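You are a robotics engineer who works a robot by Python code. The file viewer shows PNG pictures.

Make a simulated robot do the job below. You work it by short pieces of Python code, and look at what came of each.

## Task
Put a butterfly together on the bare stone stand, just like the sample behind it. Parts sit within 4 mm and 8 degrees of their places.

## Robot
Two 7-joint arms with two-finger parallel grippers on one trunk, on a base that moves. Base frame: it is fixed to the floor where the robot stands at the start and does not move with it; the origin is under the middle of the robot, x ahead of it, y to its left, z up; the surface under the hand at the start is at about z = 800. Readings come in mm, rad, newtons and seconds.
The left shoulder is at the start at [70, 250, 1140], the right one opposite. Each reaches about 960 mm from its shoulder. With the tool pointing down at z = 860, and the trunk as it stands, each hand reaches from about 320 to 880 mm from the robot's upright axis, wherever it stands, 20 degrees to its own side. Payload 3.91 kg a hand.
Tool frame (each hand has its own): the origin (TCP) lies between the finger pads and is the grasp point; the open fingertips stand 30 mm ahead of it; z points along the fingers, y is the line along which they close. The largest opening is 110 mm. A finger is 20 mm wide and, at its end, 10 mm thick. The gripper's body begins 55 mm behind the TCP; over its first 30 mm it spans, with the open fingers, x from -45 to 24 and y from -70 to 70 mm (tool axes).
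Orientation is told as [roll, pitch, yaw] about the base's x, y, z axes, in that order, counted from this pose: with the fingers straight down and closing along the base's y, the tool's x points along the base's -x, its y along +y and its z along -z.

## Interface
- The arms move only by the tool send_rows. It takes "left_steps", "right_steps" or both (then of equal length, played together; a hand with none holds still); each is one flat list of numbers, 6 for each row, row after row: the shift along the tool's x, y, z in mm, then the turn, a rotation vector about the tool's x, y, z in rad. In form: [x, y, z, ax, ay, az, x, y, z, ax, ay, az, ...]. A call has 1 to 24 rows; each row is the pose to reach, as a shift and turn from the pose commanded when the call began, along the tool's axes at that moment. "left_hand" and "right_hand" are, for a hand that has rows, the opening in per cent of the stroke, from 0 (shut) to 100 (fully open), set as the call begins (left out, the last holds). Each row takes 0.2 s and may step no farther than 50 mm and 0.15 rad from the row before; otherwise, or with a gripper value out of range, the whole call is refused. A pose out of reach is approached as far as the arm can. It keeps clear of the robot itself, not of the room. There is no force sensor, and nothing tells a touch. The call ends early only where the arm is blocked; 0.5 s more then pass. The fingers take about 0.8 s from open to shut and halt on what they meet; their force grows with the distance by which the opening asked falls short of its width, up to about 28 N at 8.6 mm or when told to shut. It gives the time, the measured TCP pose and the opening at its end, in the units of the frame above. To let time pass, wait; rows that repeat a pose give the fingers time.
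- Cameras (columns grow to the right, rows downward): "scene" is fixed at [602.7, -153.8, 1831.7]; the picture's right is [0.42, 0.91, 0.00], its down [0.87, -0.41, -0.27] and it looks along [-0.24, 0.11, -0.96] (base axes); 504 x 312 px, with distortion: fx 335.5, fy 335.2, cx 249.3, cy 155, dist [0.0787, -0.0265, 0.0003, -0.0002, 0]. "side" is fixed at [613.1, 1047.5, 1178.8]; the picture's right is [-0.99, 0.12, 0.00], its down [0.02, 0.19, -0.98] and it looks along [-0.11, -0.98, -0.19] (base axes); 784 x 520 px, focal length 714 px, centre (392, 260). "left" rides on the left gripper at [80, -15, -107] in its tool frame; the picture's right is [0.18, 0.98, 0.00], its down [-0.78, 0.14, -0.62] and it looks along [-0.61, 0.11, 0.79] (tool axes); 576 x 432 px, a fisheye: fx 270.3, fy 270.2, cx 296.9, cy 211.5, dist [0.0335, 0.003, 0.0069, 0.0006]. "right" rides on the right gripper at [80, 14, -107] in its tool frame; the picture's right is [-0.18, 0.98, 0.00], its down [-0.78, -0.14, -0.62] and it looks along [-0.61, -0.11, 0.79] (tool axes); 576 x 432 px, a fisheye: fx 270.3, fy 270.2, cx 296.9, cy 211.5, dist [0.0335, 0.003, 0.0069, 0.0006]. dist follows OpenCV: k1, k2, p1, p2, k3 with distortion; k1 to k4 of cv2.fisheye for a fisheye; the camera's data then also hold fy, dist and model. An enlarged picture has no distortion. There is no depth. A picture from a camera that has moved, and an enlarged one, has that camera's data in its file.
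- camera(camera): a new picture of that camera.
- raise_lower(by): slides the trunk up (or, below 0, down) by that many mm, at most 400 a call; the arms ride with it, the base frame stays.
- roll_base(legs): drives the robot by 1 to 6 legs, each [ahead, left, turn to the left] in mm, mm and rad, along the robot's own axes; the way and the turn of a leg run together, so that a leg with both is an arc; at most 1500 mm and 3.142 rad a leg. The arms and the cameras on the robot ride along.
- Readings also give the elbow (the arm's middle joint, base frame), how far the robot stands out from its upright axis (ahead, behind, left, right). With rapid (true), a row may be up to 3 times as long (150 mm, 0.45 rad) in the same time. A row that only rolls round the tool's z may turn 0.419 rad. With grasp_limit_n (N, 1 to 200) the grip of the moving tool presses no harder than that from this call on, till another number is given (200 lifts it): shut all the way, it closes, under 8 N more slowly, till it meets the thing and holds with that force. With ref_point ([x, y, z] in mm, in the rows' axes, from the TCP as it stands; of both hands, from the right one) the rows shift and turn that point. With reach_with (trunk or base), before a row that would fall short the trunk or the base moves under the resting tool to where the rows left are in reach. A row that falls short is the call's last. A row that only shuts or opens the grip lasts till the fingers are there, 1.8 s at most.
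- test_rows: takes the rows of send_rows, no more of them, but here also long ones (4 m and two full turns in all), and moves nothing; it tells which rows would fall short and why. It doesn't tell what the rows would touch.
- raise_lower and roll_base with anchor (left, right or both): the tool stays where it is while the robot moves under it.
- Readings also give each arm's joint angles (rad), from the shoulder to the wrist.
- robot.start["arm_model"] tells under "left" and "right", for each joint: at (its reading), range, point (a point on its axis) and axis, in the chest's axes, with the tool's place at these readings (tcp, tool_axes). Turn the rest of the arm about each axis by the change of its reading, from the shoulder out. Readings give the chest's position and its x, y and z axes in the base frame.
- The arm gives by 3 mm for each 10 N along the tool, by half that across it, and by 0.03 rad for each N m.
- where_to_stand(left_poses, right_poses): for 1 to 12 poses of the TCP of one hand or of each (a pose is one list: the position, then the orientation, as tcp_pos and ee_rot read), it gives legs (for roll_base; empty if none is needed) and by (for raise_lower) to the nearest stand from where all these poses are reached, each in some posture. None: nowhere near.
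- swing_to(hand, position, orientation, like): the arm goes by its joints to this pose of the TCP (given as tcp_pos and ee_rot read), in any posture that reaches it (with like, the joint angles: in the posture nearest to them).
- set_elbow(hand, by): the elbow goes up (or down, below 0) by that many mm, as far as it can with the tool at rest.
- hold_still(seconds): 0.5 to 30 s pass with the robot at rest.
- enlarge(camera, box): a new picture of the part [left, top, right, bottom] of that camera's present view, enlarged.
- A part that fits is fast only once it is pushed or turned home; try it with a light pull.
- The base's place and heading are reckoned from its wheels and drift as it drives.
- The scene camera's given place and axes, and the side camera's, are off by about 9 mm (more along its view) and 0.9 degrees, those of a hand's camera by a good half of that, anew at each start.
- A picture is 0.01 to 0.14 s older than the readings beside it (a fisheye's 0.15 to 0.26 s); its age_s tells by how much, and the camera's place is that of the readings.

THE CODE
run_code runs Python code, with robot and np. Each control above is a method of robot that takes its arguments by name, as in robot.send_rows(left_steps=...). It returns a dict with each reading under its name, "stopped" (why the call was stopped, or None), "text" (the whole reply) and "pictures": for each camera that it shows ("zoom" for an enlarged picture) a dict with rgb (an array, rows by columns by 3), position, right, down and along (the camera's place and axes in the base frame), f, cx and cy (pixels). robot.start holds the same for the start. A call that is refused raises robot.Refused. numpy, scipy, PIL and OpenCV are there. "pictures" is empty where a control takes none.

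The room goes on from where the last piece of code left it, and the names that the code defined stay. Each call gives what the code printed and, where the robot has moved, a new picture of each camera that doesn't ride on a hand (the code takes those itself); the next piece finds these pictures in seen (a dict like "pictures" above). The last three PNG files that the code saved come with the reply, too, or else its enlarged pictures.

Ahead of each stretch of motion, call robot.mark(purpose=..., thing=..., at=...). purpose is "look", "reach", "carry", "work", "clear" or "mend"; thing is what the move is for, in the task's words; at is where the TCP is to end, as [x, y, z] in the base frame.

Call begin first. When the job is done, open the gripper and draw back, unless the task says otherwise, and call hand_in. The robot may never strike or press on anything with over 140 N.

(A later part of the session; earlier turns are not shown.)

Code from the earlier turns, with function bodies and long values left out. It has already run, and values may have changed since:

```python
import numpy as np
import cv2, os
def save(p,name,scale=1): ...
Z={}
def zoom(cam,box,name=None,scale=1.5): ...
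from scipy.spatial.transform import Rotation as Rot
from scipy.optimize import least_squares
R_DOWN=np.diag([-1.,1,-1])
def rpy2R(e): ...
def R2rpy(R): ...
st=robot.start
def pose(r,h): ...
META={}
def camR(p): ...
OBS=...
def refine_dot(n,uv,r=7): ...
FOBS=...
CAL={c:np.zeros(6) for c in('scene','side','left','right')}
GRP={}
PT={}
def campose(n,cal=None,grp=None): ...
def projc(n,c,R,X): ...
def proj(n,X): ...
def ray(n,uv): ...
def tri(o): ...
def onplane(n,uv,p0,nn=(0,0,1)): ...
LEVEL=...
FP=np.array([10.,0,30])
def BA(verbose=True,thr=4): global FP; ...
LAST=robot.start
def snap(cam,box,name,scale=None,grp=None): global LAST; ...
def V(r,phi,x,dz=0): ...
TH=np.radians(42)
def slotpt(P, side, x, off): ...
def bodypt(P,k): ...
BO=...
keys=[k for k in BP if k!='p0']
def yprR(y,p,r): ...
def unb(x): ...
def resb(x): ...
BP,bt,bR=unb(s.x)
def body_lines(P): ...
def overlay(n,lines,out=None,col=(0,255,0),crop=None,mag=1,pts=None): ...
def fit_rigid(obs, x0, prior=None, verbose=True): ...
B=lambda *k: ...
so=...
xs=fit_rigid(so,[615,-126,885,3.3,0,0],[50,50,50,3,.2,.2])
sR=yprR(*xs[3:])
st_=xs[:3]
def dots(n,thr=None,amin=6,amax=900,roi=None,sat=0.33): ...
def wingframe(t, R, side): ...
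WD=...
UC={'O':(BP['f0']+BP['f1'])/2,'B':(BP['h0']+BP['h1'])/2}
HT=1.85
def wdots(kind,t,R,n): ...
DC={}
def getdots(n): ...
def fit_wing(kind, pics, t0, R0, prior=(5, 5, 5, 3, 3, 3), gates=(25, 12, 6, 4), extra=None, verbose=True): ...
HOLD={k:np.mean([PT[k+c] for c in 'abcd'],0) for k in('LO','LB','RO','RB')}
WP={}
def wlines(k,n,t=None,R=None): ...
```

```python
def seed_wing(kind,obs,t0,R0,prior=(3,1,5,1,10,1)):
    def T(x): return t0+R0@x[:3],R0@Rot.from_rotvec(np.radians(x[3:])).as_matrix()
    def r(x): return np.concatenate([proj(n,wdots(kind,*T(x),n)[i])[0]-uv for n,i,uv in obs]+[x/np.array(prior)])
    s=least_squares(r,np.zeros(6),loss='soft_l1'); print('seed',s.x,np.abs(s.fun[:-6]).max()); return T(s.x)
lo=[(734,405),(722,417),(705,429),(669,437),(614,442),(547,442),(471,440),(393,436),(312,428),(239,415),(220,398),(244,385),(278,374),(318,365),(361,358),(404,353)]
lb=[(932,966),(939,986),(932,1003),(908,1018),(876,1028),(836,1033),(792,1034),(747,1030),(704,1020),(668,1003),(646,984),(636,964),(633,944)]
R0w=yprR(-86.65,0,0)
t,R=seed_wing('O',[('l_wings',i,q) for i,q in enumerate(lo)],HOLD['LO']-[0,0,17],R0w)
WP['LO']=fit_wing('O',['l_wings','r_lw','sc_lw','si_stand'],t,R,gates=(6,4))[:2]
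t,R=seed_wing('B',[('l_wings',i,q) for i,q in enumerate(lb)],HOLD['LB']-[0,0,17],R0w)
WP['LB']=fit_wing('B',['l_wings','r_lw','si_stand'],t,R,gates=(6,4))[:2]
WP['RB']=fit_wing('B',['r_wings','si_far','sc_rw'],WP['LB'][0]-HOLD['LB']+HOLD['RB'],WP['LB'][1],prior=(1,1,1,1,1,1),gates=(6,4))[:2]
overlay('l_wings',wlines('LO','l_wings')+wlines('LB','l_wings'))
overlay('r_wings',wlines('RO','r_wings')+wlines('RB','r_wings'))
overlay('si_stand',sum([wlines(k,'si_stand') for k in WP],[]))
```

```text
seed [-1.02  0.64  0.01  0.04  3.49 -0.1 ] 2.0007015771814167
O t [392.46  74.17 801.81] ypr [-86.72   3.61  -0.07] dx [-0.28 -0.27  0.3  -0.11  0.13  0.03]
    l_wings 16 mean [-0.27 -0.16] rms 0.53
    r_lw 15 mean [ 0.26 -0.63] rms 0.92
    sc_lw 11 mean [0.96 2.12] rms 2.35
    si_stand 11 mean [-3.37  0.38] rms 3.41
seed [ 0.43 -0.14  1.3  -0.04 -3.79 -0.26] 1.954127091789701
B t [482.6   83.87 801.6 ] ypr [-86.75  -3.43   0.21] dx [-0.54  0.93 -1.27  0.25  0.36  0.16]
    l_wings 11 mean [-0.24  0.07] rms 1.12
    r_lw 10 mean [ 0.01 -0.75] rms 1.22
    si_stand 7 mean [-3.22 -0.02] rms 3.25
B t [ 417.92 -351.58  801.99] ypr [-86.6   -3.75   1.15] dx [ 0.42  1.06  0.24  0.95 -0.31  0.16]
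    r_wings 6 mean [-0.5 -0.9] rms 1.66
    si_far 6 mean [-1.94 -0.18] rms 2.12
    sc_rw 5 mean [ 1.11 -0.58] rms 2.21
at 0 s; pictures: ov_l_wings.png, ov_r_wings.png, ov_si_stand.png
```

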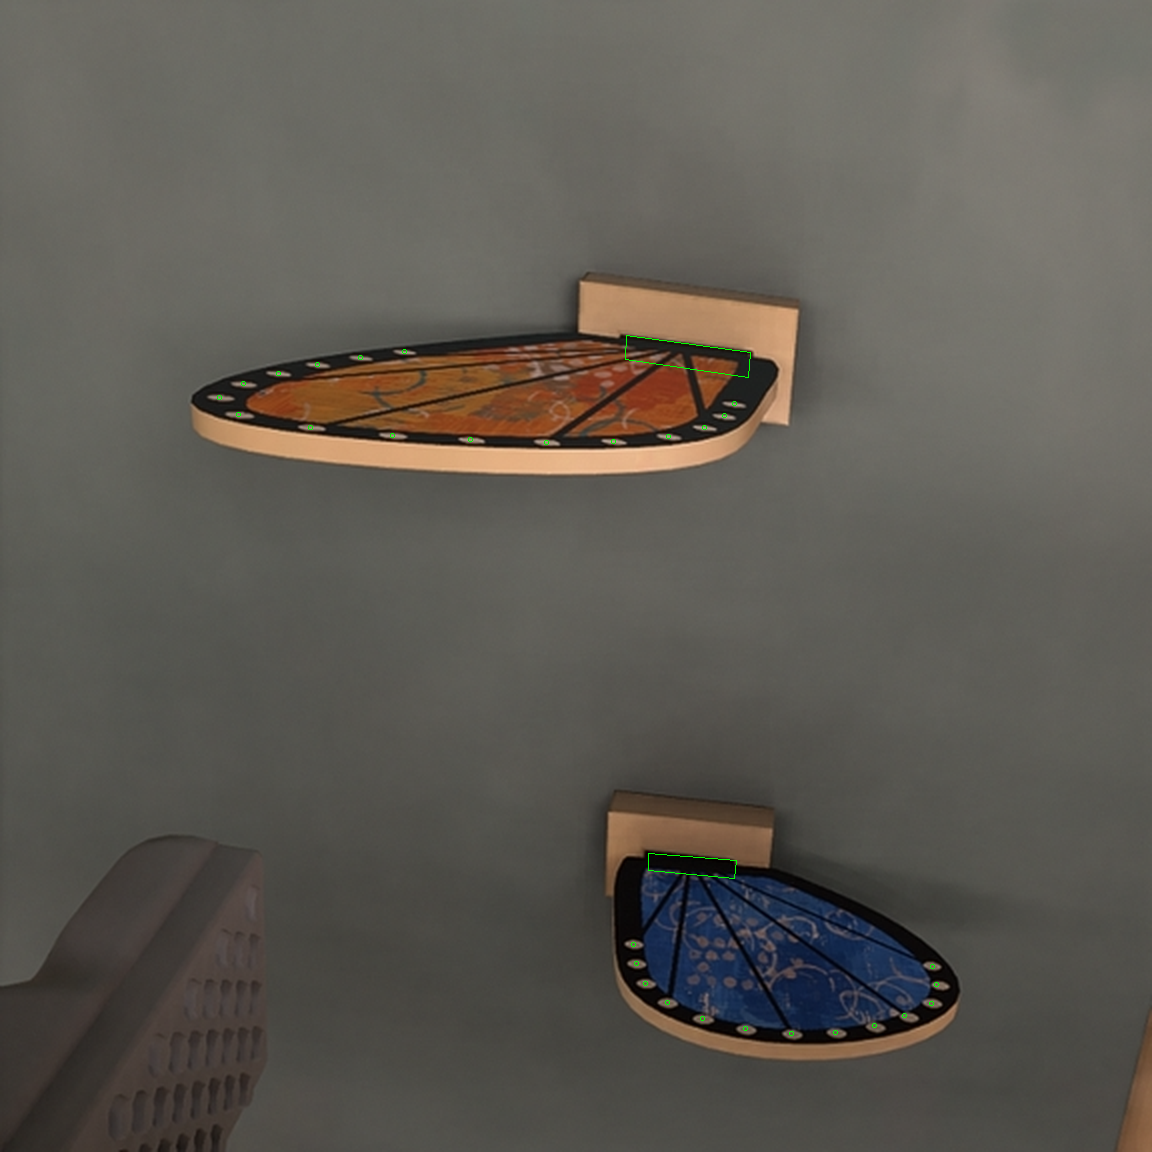

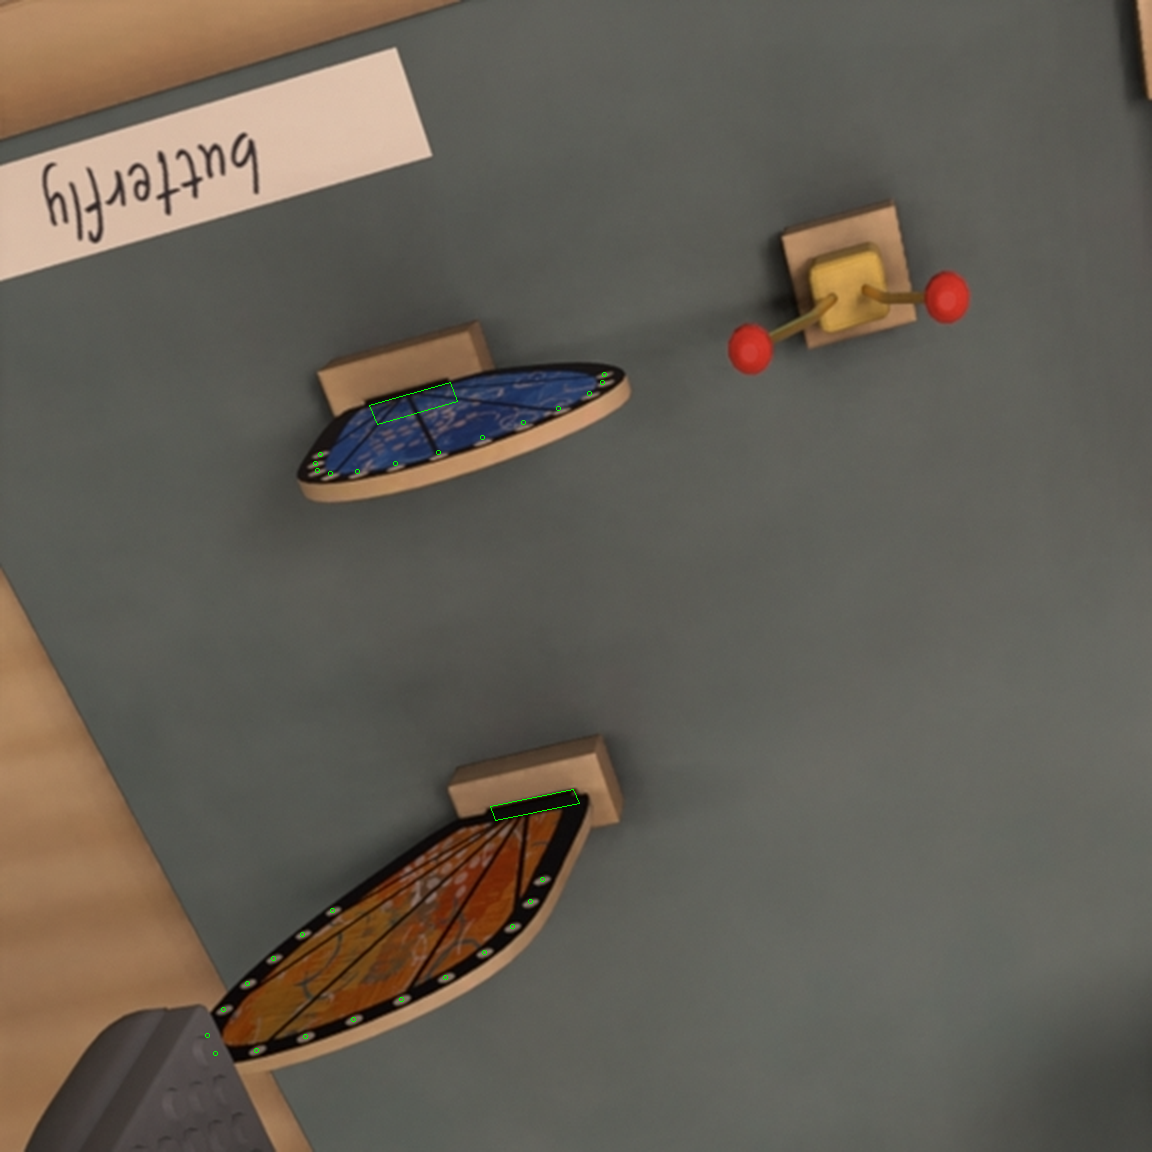

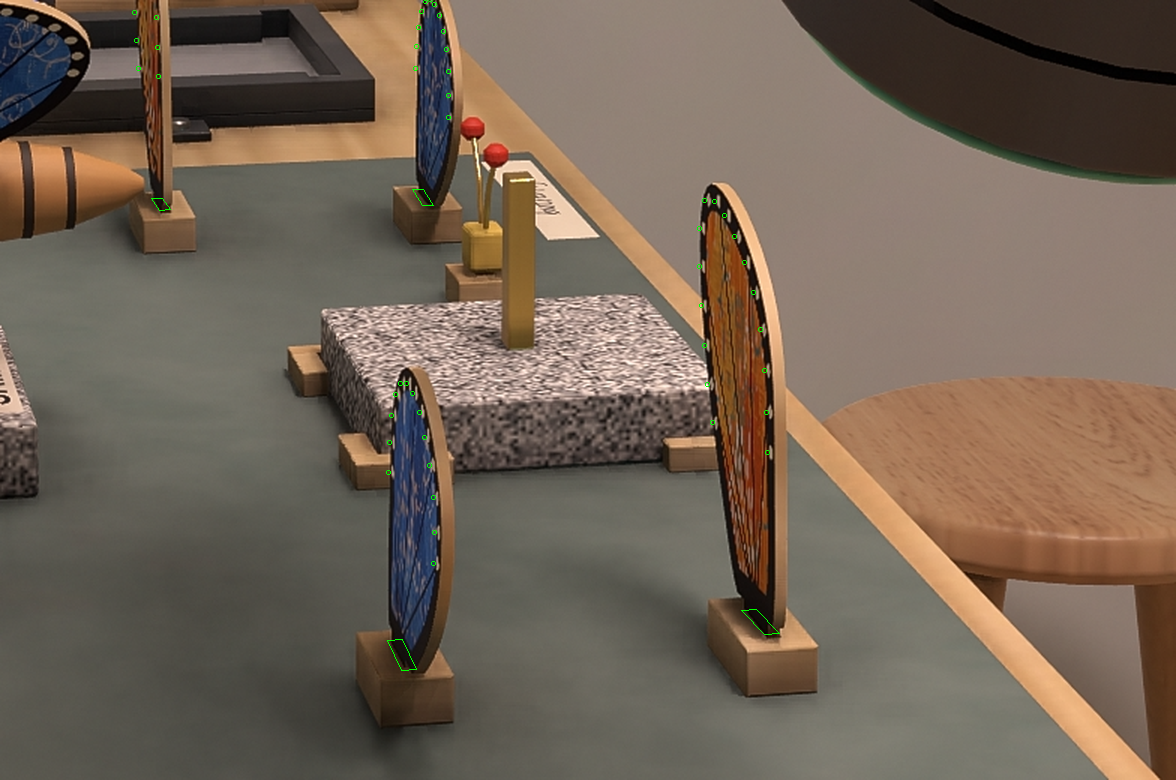

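```python
from scipy.spatial.transform import Slerp
HT=1.6
CMD={h:pose(st,h) for h in('left','right')}
def rel(base,p,R):
    p0,R0=base; return np.r_[R0.T@(p-p0),Rot.from_matrix(R0.T@R).as_rotvec()]
def flat(h,poses): return [float(v) for p,R in poses for v in rel(CMD[h],p,R)]
def mj(s): return s*s*(3-2*s)
def trap(s,a=0.25):
    v=1/(1-a)
    return np.where(s<a,v*s*s/(2*a),np.where(s>1-a,1-v*(1-s)**2/(2*a),v*(s-a/2)))
def bez(P,s):
    P=[np.array(p,float) for p in P]
    while len(P)>1: P=[a*(1-s)+b*s for a,b in zip(P[:-1],P[1:])]
    return P[0]
def path(a,b,n,via=(),rs=(0,1),acc=0.25):
    # smooth path a->b (poses), bezier control points via; turning happens during fraction rs of the time
    ss=np.linspace(0,1,400); C=np.array([bez([a[0],*via,b[0]],s) for s in ss]); L=np.r_[0,np.cumsum(np.linalg.norm(np.diff(C,axis=0),axis=1))]
    rv=Rot.from_matrix(a[1].T@b[1]).as_rotvec(); out=[]
    for i in range(1,n+1):
        t=i/n; s=float(trap(t,acc)); p=np.array([np.interp(s*L[-1],L,C[:,k]) for k in range(3)]) if L[-1]>1e-6 else C[0]
        u=float(trap(np.clip((t-rs[0])/(rs[1]-rs[0]),0,1),min(acc,0.18)))
        out.append((p,a[1]@Rot.from_rotvec(rv*u).as_matrix()))
    return out
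def steps(h,poses):
    q=[CMD[h]]+list(poses)
    return max(np.linalg.norm(b[0]-a[0]) for a,b in zip(q,q[1:])),max(Rot.from_matrix(a[1].T@b[1]).magnitude() for a,b in zip(q,q[1:]))
def test(**kw):
    r=robot.test_rows(**{h+'_steps':flat(h,p) for h,p in kw.items()}); print(r['text']); return r
LOG=[]
def go(left=None,right=None,lh=None,rh=None,quiet=False,**kw):
    global LAST
    a={}
    n=max(len(left or []),len(right or []))
    for h,p,g in(('left',left,lh),('right',right,rh)):
        if p:
            p=list(p)+[p[-1]]*(n-len(p)); a[h+'_steps']=flat(h,p)
            if g is not None: a[h+'_hand']=float(g)
    r=robot.send_rows(**a,**kw); LAST=r
    for h,p in(('left',left),('right',right)):
        if p:
            CMD[h]=(p[-1][0].copy(),p[-1][1].copy())
            m=pose(r,h); e=rel(CMD[h],*m)
            LOG.append((h,CMD[h],m,r[h+'_joint angles']))
            if not quiet: print(h,'pos',m[0],'rpy',np.degrees(r[h+'_ee_rot']),'err(tool)',e[:3],np.degrees(e[3:]),'w',r[h+'_gripper_width'],'q',np.array(r[h+'_joint angles']))
    if r['stopped']: print('STOPPED',r['stopped'],r['text'])
    return r
def along(ps,d): return (ps[0]+ps[1][:,2]*d,ps[1])
YAW=3.35
GZ=21
gB=(bt+bR@[0,0,GZ],bR@R_DOWN)
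POST=PT['post'].copy(); SR=yprR(YAW,0,0)
seat=np.array([POST[0],POST[1],881.85])
pB=(seat+[0,0,GZ],SR@R_DOWN)
print(gB[0],np.degrees(R2rpy(gB[1])))
mid=(np.array([560,0,1030.]),yprR(65,0,0)@R_DOWN)
test(left=[(np.array([560,110,1010.]),yprR(65,0,0)@R_DOWN),along(gB,-90),gB,along(gB,-150),mid,along(pB,-110),pB])
```

```text
[696.75 112.65 840.13] [  8.96  -7.88 133.12]
every row is in reach
at 0 s; pictures: scene, side
```

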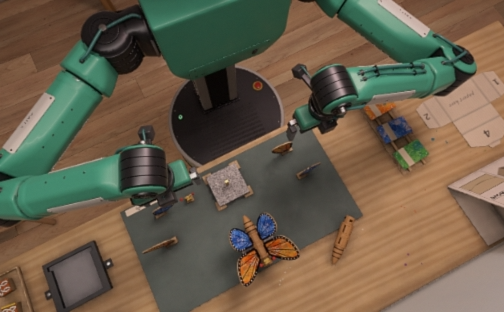

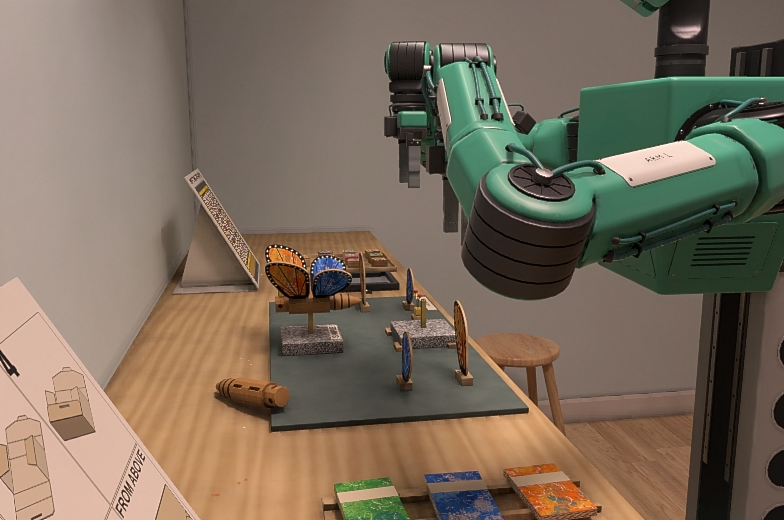

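```python
FLIP=np.diag([-1.,-1,1])
gB=(bt+bR@[0,0,GZ],bR@R_DOWN@FLIP); pB=(seat+[0,0,GZ],SR@R_DOWN@FLIP)
mid=(np.array([560,0,1030.]),yprR(65-180,0,0)@R_DOWN)
r=test(left=[along(gB,-70),gB,along(gB,-150),mid,along(pB,-110),pB])
hov=along(gB,-65)
P=path(CMD['left'],hov,13,via=[[600,112,1057],along(gB,-150)[0]],rs=(0,0.9))
print(steps('left',P))
if 'every row' in r['text']:
    robot.mark(purpose='reach',thing='butterfly body',at=[float(v) for v in gB[0]])
    r=go(left=P,lh=52)
    print(r['text'])
    p=robot.camera(camera='left')['pictures']['left']; save(p,'L.png',2)
    t,R=pose(r,'left'); print(R.T@(p['position']-t)); print((R.T@camR(p)).T*100)
```

```text
every row is in reach
(np.float64(38.43950090493885), 0.08669845761241118)
left pos [708.9 112.4 906. ] rpy [ -8.71   8.08 -46.75] err(tool) [ 0.63 -1.75 -1.95] [-0.23  0.17 -0.16] w 57.2 q [ 1.45  0.3  -1.46  1.04  1.57 -1.72 -0.06]
clock: 3.6
left_tcp_pos: [708.9, 112.4, 906.0]
left_ee_rot: [-0.152, 0.141, -0.816]
left_gripper_width: 57.2
left_joint angles: [1.45, 0.298, -1.463, 1.038, 1.574, -1.723, -0.061]
left_elbow: [452.1, 347.8, 1096.6]
right_tcp_pos: [427.2, -260.9, 1098.9]
right_ee_rot: [0.002, 0.002, -0.001]
right_gripper_width: 110.0
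right_joint angles: [1.47, 0.979, -0.977, 2.208, -1.3, 2.007, -1.869]
right_elbow: [306.9, -572.2, 1128.7]
left joints allow a turn about the tool's z of: [2.793, -2.967]
trunk travel left (down, up): [-575.0, 365.0]
robot x, y, heading: [0.0, -1.2, 0.0]
stands out: [810.0, 290.0, 425.0, 654.0]
chest position: [4.6, -0.6, 1141.3]
chest axes: [[1.0, 0.0, -0.0042], [0.0, 1.0, 0.0008], [0.0042, -0.0008, 1.0]]
[  82.6   -13.19 -106.28]
[[ 17.8   98.4   -0.23]
 [-77.62  13.9  -61.49]
 [-60.48  11.12  78.86]]
at 4 s; pictures: scene, side, L.png
```

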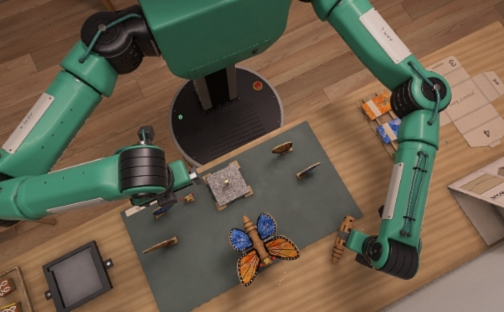

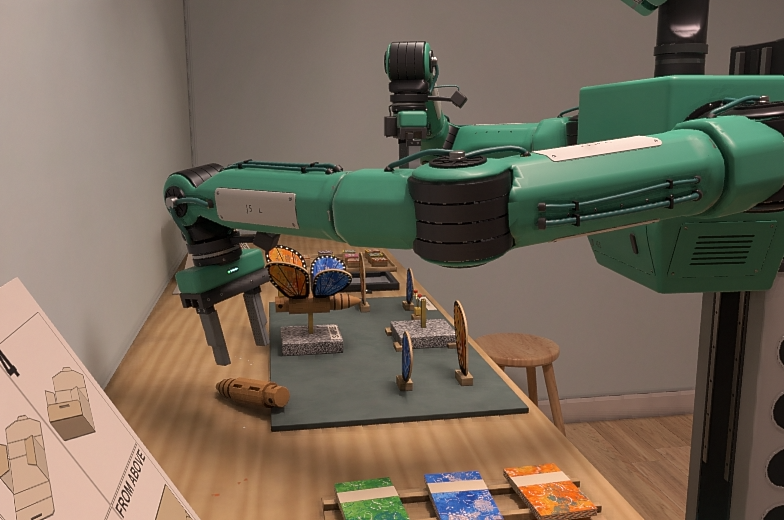

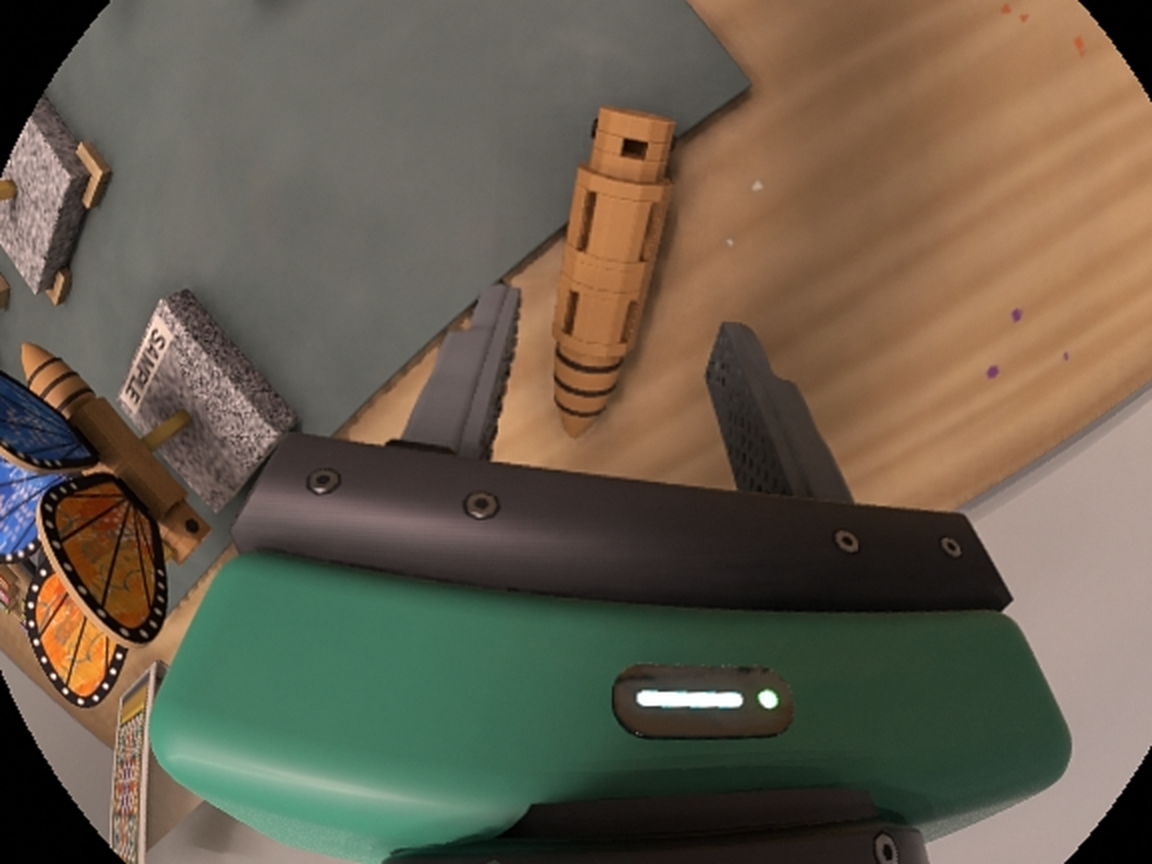

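```python
t,R=CMD['left']; print(R.T@(p['position']-t)); print((R.T@camR(p)).T*100)
p2=robot.camera(camera='left')['pictures']['left']; print(p['position'],p2['position'],p['along'],p2['along'])
print({k:v for k,v in r.items() if k not in('text','pictures')})
snap('left',[235,35,395,225],'l_body1')
snap('left',[215,130,400,240],'l_fing1')
snap('side',[190,290,320,420],'si_hov')
for n in('l_body1',): overlay(n,[bt+l@bR.T for l in body_lines(BP)])
def finger_lines(t,R,w):
    L=[]
    for sy in(1,-1): L.append(t+np.array([[10,sy*w/2,-20],[10,sy*w/2,30],[-10,sy*w/2,30],[-10,sy*w/2,-20]])@R.T)
    return L
overlay('si_hov',finger_lines(*pose(LAST,'left'),57.2))
overlay('l_fing1',finger_lines(*pose(LAST,'left'),57.2))
```

```text
[  82.87  -15.6  -108.43]
[[ 18.07  98.35  -0.68]
 [-77.77  13.86 -61.32]
 [-60.21  11.61  78.99]]
[ 665.4  163.1 1023.6] [ 665.4  163.1 1023.6] [ 0.33 -0.36 -0.87] [ 0.33 -0.36 -0.87]
{'stopped': None, 'clock': 3.6, 'left_tcp_pos': [708.9, 112.4, 906.0], 'left_ee_rot': [-0.152, 0.141, -0.816], 'left_gripper_width': 57.2, 'left_joint angles': [1.45, 0.298, -1.463, 1.038, 1.574, -1.723, -0.061], 'left_elbow': [452.1, 347.8, 1096.6], 'right_tcp_pos': [427.2, -260.9, 1098.9], 'right_ee_rot': [0.002, 0.002, -0.001], 'right_gripper_width': 110.0, 'right_joint angles': [1.47, 0.979, -0.977, 2.208, -1.3, 2.007, -1.869], 'right_elbow': [306.9, -572.2, 1128.7], "left joints allow a turn about the tool's z of": [2.793, -2.967], 'trunk travel left (down, up)': [-575.0, 365.0], 'robot x, y, heading': [0.0, -1.2, 0.0], 'stands out': [810.0, 290.0, 425.0, 654.0], 'chest position': [4.6, -0.6, 1141.3], 'chest axes': [[1.0, 0.0, -0.0042], [0.0, 1.0, 0.0008], [0.0042, -0.0008, 1.0]]}
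at 4 s; pictures: ov_l_body1.png, ov_si_hov.png, ov_l_fing1.png
```

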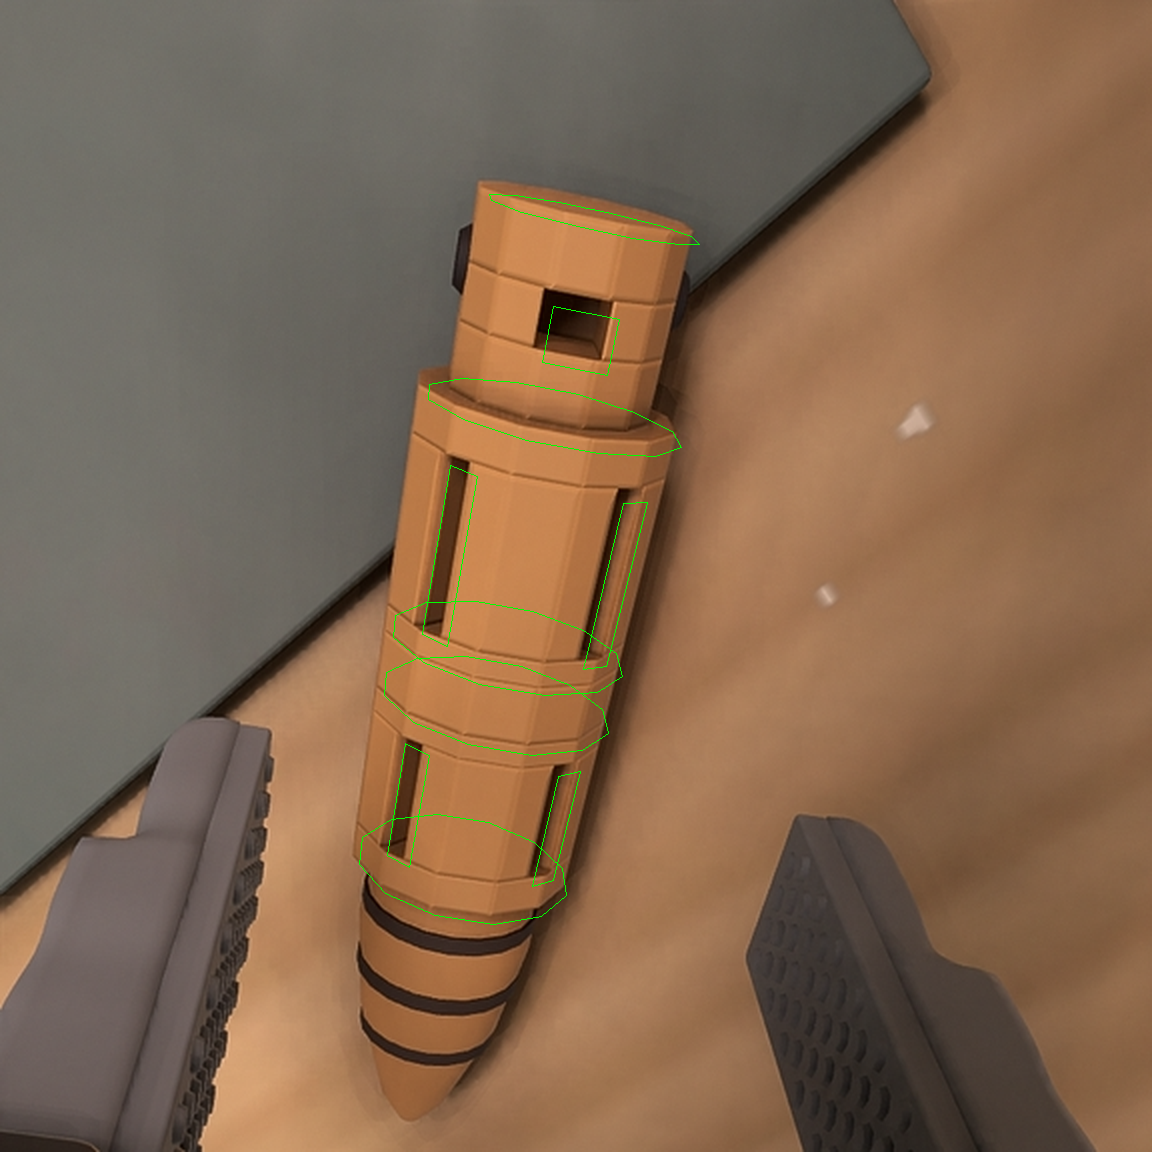

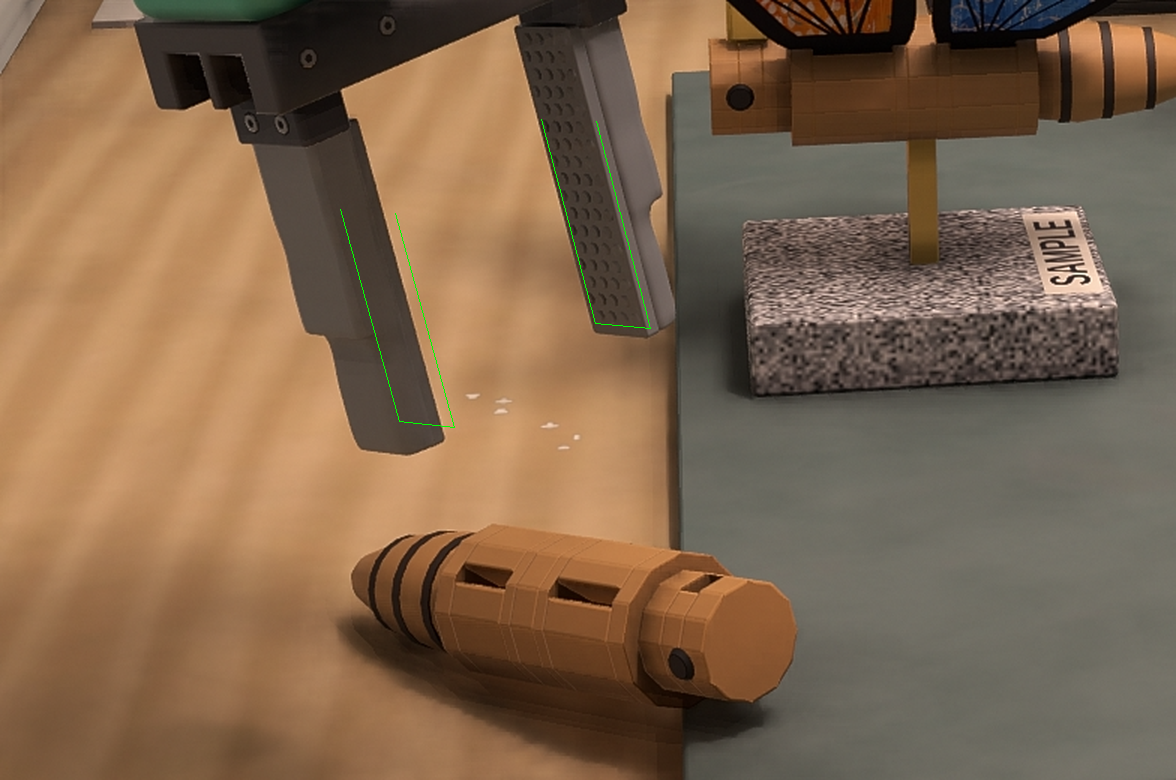

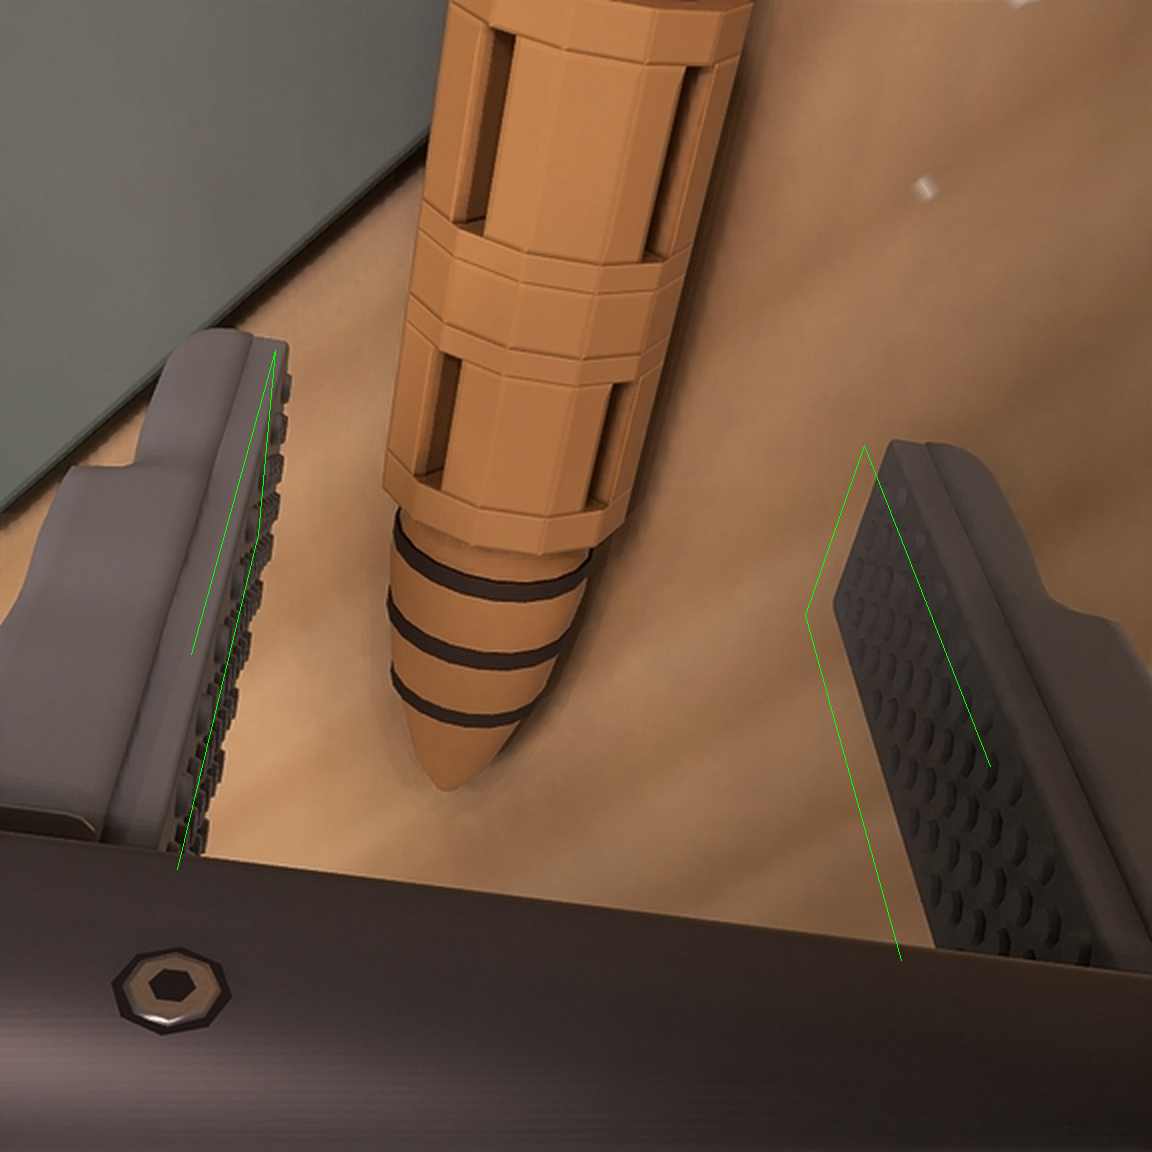

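```python
NOM={}
for h,sy in(('left',-1),('right',1)):
    al=np.array([-0.6075,-sy*0.1100,0.7866]); rt=np.array([-sy*0.178,0.984,0]); rt-=al*(al@rt)/(al@al)
    al/=np.linalg.norm(al); rt/=np.linalg.norm(rt); NOM[h]=(np.array([80,sy*14.5,-107.]),np.array([rt,np.cross(al,rt),al]).T)
def camtool(p,h):
    R=camR(p)@NOM[h][1].T; return np.array(p['position'],float)-R@NOM[h][0],R
for n in META:
    m=META[n]
    if m['cam'] in NOM:
        m['read']=m['tool']; m['tool']=camtool(Z[n],m['cam'])
for n in('l_wings','r_wings','l_body1'):
    e=rel(META[n]['read'],*META[n]['tool']); print(n,'camtool-read',e[:3],np.degrees(e[3:]))
def snap(cam,box,name,scale=None,grp=None,sv=True):
    r=robot.enlarge(camera=cam,box=[int(round(b)) for b in box]); p=r['pictures']['zoom']
    s=scale or {'side':1.5,'scene':2}.get(cam,2)
    Z[name]=p; DC.pop(name,None)
    if sv: save(p,name+'.png',s)
    m=dict(cam=cam,s=s,grp=None,tool=None)
    if cam in NOM:
        m.update(tool=camtool(p,cam),read=pose(LAST,cam),cmd=CMD[cam],grp=grp or cam+'_%d_%d_%d'%tuple(np.round(p['position']*10)))
    META[name]=m
def add(n,**kw):
    for k,uv in kw.items(): OBS.setdefault(k,{})[n]=uv
add('l_body1',AHL=(543,288),AHR=(613,300),ATR=(602,359),ATL=(534,347),LF1=(447,453),LF2=(470,462),LF3=(442,637),LF4=(418,625),RF2=(617,489),RF3=(580,661),LH1=(400,735),LH2=(423,746),LH3=(404,860),LH4=(381,848),RH2=(554,767),RH3=(528,879),matFL=(931,73),sp1=(915,422),sp2=(826,595))
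add('sc_body',sp1=(662,218),sp2=(625,286)); add('si_body',sp1=(471,737),sp2=(371,667))
FOBS+=[('l_fing1',(289,342),1,-1,28.6),('l_fing1',(890,439),1,1,28.6),('l_fing1',(832,605),-1,1,28.6)]
s=BA()
for k in('post','B1','B3','matFL','AHL','LH4','sp1','sp2'): print(k,PT[k])
for n,uv,sx,sy,hw in FOBS:
    t,T=META[n]['tool']; print(n,projc(n,*campose(n,CAL,{}),t+T@np.array([sx*FP[0],sy*(hw+FP[1]),FP[2]]))[0]-uv)
for nm,(t,T) in(('cam',META['l_body1']['tool']),('read',pose(LAST,'left')),('cmd',CMD['left'])):
    print(nm,t,[proj('si_hov',t+T@np.array([sx*FP[0],sy*(28.6+FP[1]),FP[2]]))[0]-uv for uv,sx,sy in[((650,337),1,-1),((593,332),-1,-1),((444,439),1,1)]])
```

```text
l_wings camtool-read [1.43 0.   1.38] [-0.   -0.04  0.07]
r_wings camtool-read [-0.89 -0.07  1.55] [-0.02 -0.01  0.02]
l_body1 camtool-read [2.97 1.47 0.97] [-0.09  0.2   0.  ]
cost 99.94939188340928 491 261
scene [  1.83   2.47   4.45  -7.49  -2.02 -26.34]
side [ 9.57 -2.06 -1.02 -1.83 -5.66  0.59]
left [-6.53  6.18  2.55  4.26 -3.29  2.04]
right [ 2.32 -0.73  3.6   0.4   4.08 -7.4 ]
left0 [-0.06 -0.05  0.99 -0.65  0.18  0.88]
left_6654_1631_10236 [ 0.24 -0.17 -0.19  0.18 -0.33 -0.5 ]
right0 [-0.15  0.24 -0.27  0.02  0.05  0.42]
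finger [ 9.76  0.57 29.69]
  big ROb sc_rw [-6.77 -0.93]
  big ROc sc_rw [-6.08  3.89]
post [ 418.16 -137.04  880.54]
B1 [ 363.68 -198.89  815.47]
B3 [472.62 -75.23 815.56]
matFL [662.15 198.27 807.13]
AHL [655.37 146.73 840.64]
LH4 [700.79  85.89 829.3 ]
sp1 [697.78 179.35 799.2 ]
sp2 [711.77 157.58 799.32]
l_f1 [ 1.9  -4.92]
l_f1 [ 2.26 -1.64]
l_f2 [-3.89  1.75]
l_f2 [-2.78  0.34]
r_f1 [-1.68 -0.4 ]
r_f1 [-2.16  1.26]
r_f2 [1.27 5.26]
r_f2 [-0.09 -0.93]
l_fing1 [ 0.26 -2.68]
l_fing1 [1.49 0.24]
l_fing1 [-0.97  1.6 ]
cam [707.72 115.56 905.25] [array([-6.28,  0.02]), array([-3.16,  0.07]), array([-2.96, -0.18])]
read [708.9 112.4 906. ] [array([-10.88,  -7.38]), array([-7.62, -7.5 ]), array([-7.01, -7.83])]
cmd [710.16 113.14 903.73] [array([-16.17,   2.83]), array([-12.74,   2.25]), array([-12.78,   3.82])]
at 4 s; pictures: none, as the robot has not moved
```

```python
def toolof(n,grp=None):
    grp=GRP if grp is None else grp
    m=META[n]; t,T=m['tool']
    if m['grp'] in grp:
        g=grp[m['grp']]; return t+g[:3],Rot.from_rotvec(g[3:]*1e-3).as_matrix()@T
    return t,T
FOBS2=[('si_hov',(650,337),1,-1,28.6,'l_body1'),('si_hov',(593,332),-1,-1,28.6,'l_body1'),('si_hov',(444,439),1,1,28.6,'l_body1')]
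def BA(verbose=True,thr=4,gs=(.5,.5,.5,1.5,1.5,1.5)):
    global FP
    cams=list(CAL); names=[k for k in OBS if len(OBS[k])>1]; idx={k:i for i,k in enumerate(names)}
    pics={}
    for k in names:
        for n,uv in OBS[k].items(): pics.setdefault(n,[]).append((idx[k],uv))
    grps=sorted({META[n]['grp'] for n in pics if META[n]['grp']})
    x0=np.concatenate([np.concatenate([CAL[c] for c in cams]),np.concatenate([GRP.get(g,np.zeros(6)) for g in grps]),FP,np.concatenate([tri(OBS[k]) for k in names])])
    pri={'scene':[6,6,9,9,9,9],'side':[6,6,9,9,9,9],'left':[3,3,4,5,5,5],'right':[3,3,4,5,5,5]}
    def un(x):
        cal={c:x[6*i:6*i+6] for i,c in enumerate(cams)}; o=24
        grp={g:x[o+6*i:o+6*i+6] for i,g in enumerate(grps)}; o+=6*len(grps)
        return cal,grp,x[o:o+3],x[o+3:].reshape(-1,3)
    pa={n:(np.array([a for a,b in l]),np.array([b for a,b in l],float)) for n,l in pics.items()}
    def res(x):
        cal,grp,fp,P=un(x); r=[]
        for n,(ii,uv) in pa.items():
            c,R=campose(n,cal,grp); r.append(((projc(n,c,R,P[ii])-uv)/1.3).ravel())
        for n,uv,sx,sy,hw in FOBS:
            c,R=campose(n,cal,{}); t,T=META[n]['tool']
            r.append((projc(n,c,R,t+T@np.array([sx*fp[0],sy*(hw+fp[1]),fp[2]]))[0]-uv)/3)
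        for n,uv,sx,sy,hw,tn in FOBS2:
            c,R=campose(n,cal,grp); t,T=toolof(tn,grp)
            r.append((projc(n,c,R,t+T@np.array([sx*fp[0],sy*(hw+fp[1]),fp[2]]))[0]-uv)/2)
        r.append((fp-[10,0,30])/np.array([.5,.5,.7]))
        for c in cams: r.append(cal[c]/np.array(pri[c]))
        for g in grps: r.append(grp[g]/np.array(gs))
        for L in LEVEL:
            z=np.array([P[idx[k],2] for k in L if k in idx]); r.append((z-z.mean())/0.3)
        return np.concatenate(r)
    s=least_squares(res,x0,loss='soft_l1',f_scale=1.5,x_scale='jac',max_nfev=40,ftol=1e-5)
    cal,grp,fp,P=un(s.x); CAL.update({k:v.copy() for k,v in cal.items()}); GRP.update({k:v.copy() for k,v in grp.items()}); FP=fp.copy()
    for k in names: PT[k]=P[idx[k]].copy()
    if verbose:
        print('cost',s.cost,len(s.fun),len(s.x))
        for c in cams: print(c,CAL[c])
        for g in grps: print(g,GRP[g])
        print('finger',FP)
        for k in names:
            for n,uv in OBS[k].items():
                e=proj(n,PT[k])[0]-uv
                if np.hypot(*e)>thr: print('  big',k,n,e)
    return s
OBS['ROb'].pop('sc_rw');OBS['ROc'].pop('sc_rw')
s=BA()
BO2=BO+[(k,'l_body1',OBS[k]['l_body1']) for k in OBS if 'l_body1' in OBS[k] and k[:2] in('LF','LH','RF','RH','AH','AT')]
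BO=BO2
s=least_squares(resb,np.r_[bt,133,-7.9,9,[BP[k] for k in keys]],loss='soft_l1',f_scale=2)
BP,bt,bR=unb(s.x); print(s.x[:6]); print({k:round(float(v),2) for k,v in BP.items()})
overlay('l_body1',[bt+l@bR.T for l in body_lines(BP)])
gB=(bt+bR@[0,0,GZ],bR@R_DOWN@FLIP)
e=rel(toolof('l_body1'),*gB); print(e[:3],np.degrees(e[3:]))
print(PT['post'],PT['sp1'],PT['matFL'])
```

```text
cost 84.10678053455166 493 261
scene [  0.43   4.58   4.88  -5.64  -0.25 -25.1 ]
side [ 7.96 -1.62 -1.78 -1.79 -4.4   0.85]
left [-6.68  5.87  3.    3.   -2.53  4.45]
right [ 2.56 -0.68  3.56  0.51  2.39 -6.49]
left0 [-0.12 -0.08  1.67 -1.44  0.57  1.29]
left_6654_1631_10236 [ 0.47 -0.38 -0.39  0.54 -1.17 -0.91]
right0 [-0.28  0.5  -0.36 -0.01  0.08  0.66]
finger [ 9.76  0.54 29.76]
[690.   113.57 820.21 133.38  -7.94   8.79]
{'r': 17.18, 'rh': 13.24, 'xt0': -32.22, 'xt1': 35.61, 'xh': 58.06, 'f0': 7.76, 'f1': 29.84, 'h0': -26.33, 'h1': -8.08, 'a0': 43.69, 'a1': 49.83, 'b': 4.11, 'up': -2.22, 'lo': 2.14, 'dzh': 0.01, 'p1': 4.37, 'p0': -4.37}
[-0.86 -1.42 65.57] [ 0.27 -0.34 -0.16]
[ 418.21 -136.88  880.15] [698.46 179.14 798.63] [662.83 198.09 806.55]
at 4 s; pictures: ov_l_body1.png
```

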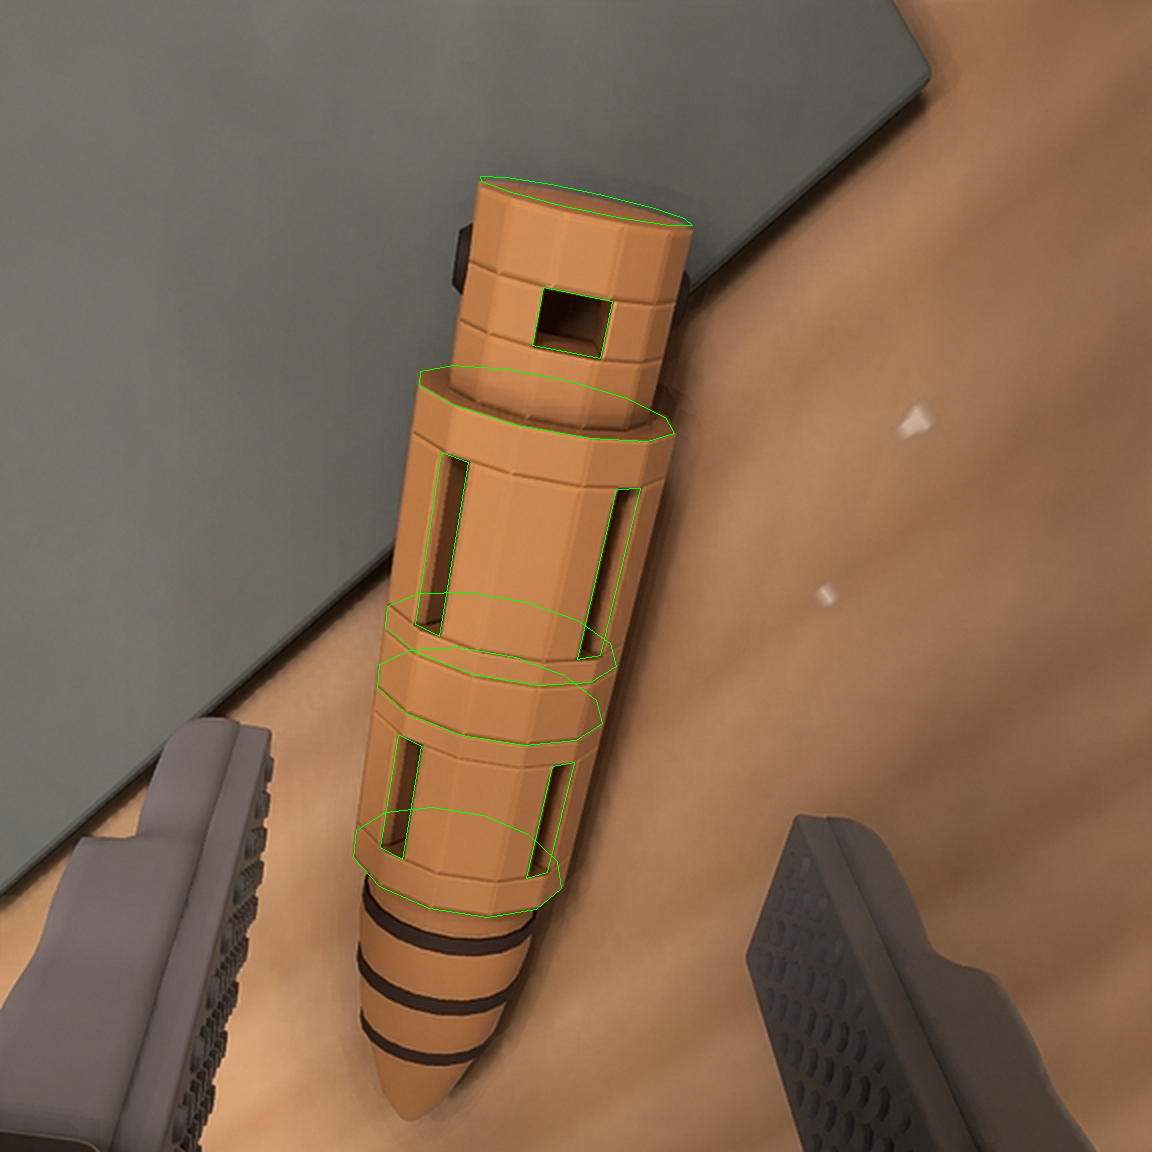

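```python
def tocmd(h,true_now,target):
    # commanded pose that carries the true pose to the target
    p,R=CMD[h]; G=R@true_now[1].T
    return p+(target[0]-true_now[0]),target[1]@true_now[1].T@R
tg=tocmd('left',toolof('l_body1'),gB)
r=go(left=path(CMD['left'],tg,5))
r=go(left=[CMD['left']],lh=0)
snap('left',[240,90,410,250],'l_grip')
snap('side',[190,320,320,430],'si_grip')
e=rel(META['l_grip']['read'],*META['l_grip']['tool']); print('camtool-read',e[:3],np.degrees(e[3:]))
e=rel(META['l_grip']['tool'],*gB); print('target-camtool',e[:3],np.degrees(e[3:]))
overlay('l_grip',[bt+l@bR.T for l in body_lines(BP)])
overlay('si_grip',[bt+l@bR.T for l in body_lines(BP)])
```

```text
left pos [695.5 112.2 842.8] rpy [ -8.94   7.45 -46.81] err(tool) [ 1.33 -0.66 -2.93] [-0.28 -0.1   0.16] w 57.2 q [ 1.38  0.32 -1.5   1.08  1.55 -1.63 -0.05]
left pos [695.9 111.8 842.7] rpy [ -9.05   7.68 -46.75] err(tool) [ 0.76 -0.64 -2.91] [-0.16  0.12  0.07] w 33.5 q [ 1.38  0.31 -1.5   1.07  1.55 -1.63 -0.05]
camtool-read [2.45 0.78 1.23] [0.04 0.12 0.04]
target-camtool [-0.26 -0.29  0.97] [-0.28  0.12 -0.21]
at 6 s; pictures: scene, side, si_grip.png, ov_l_grip.png, ov_si_grip.png
```

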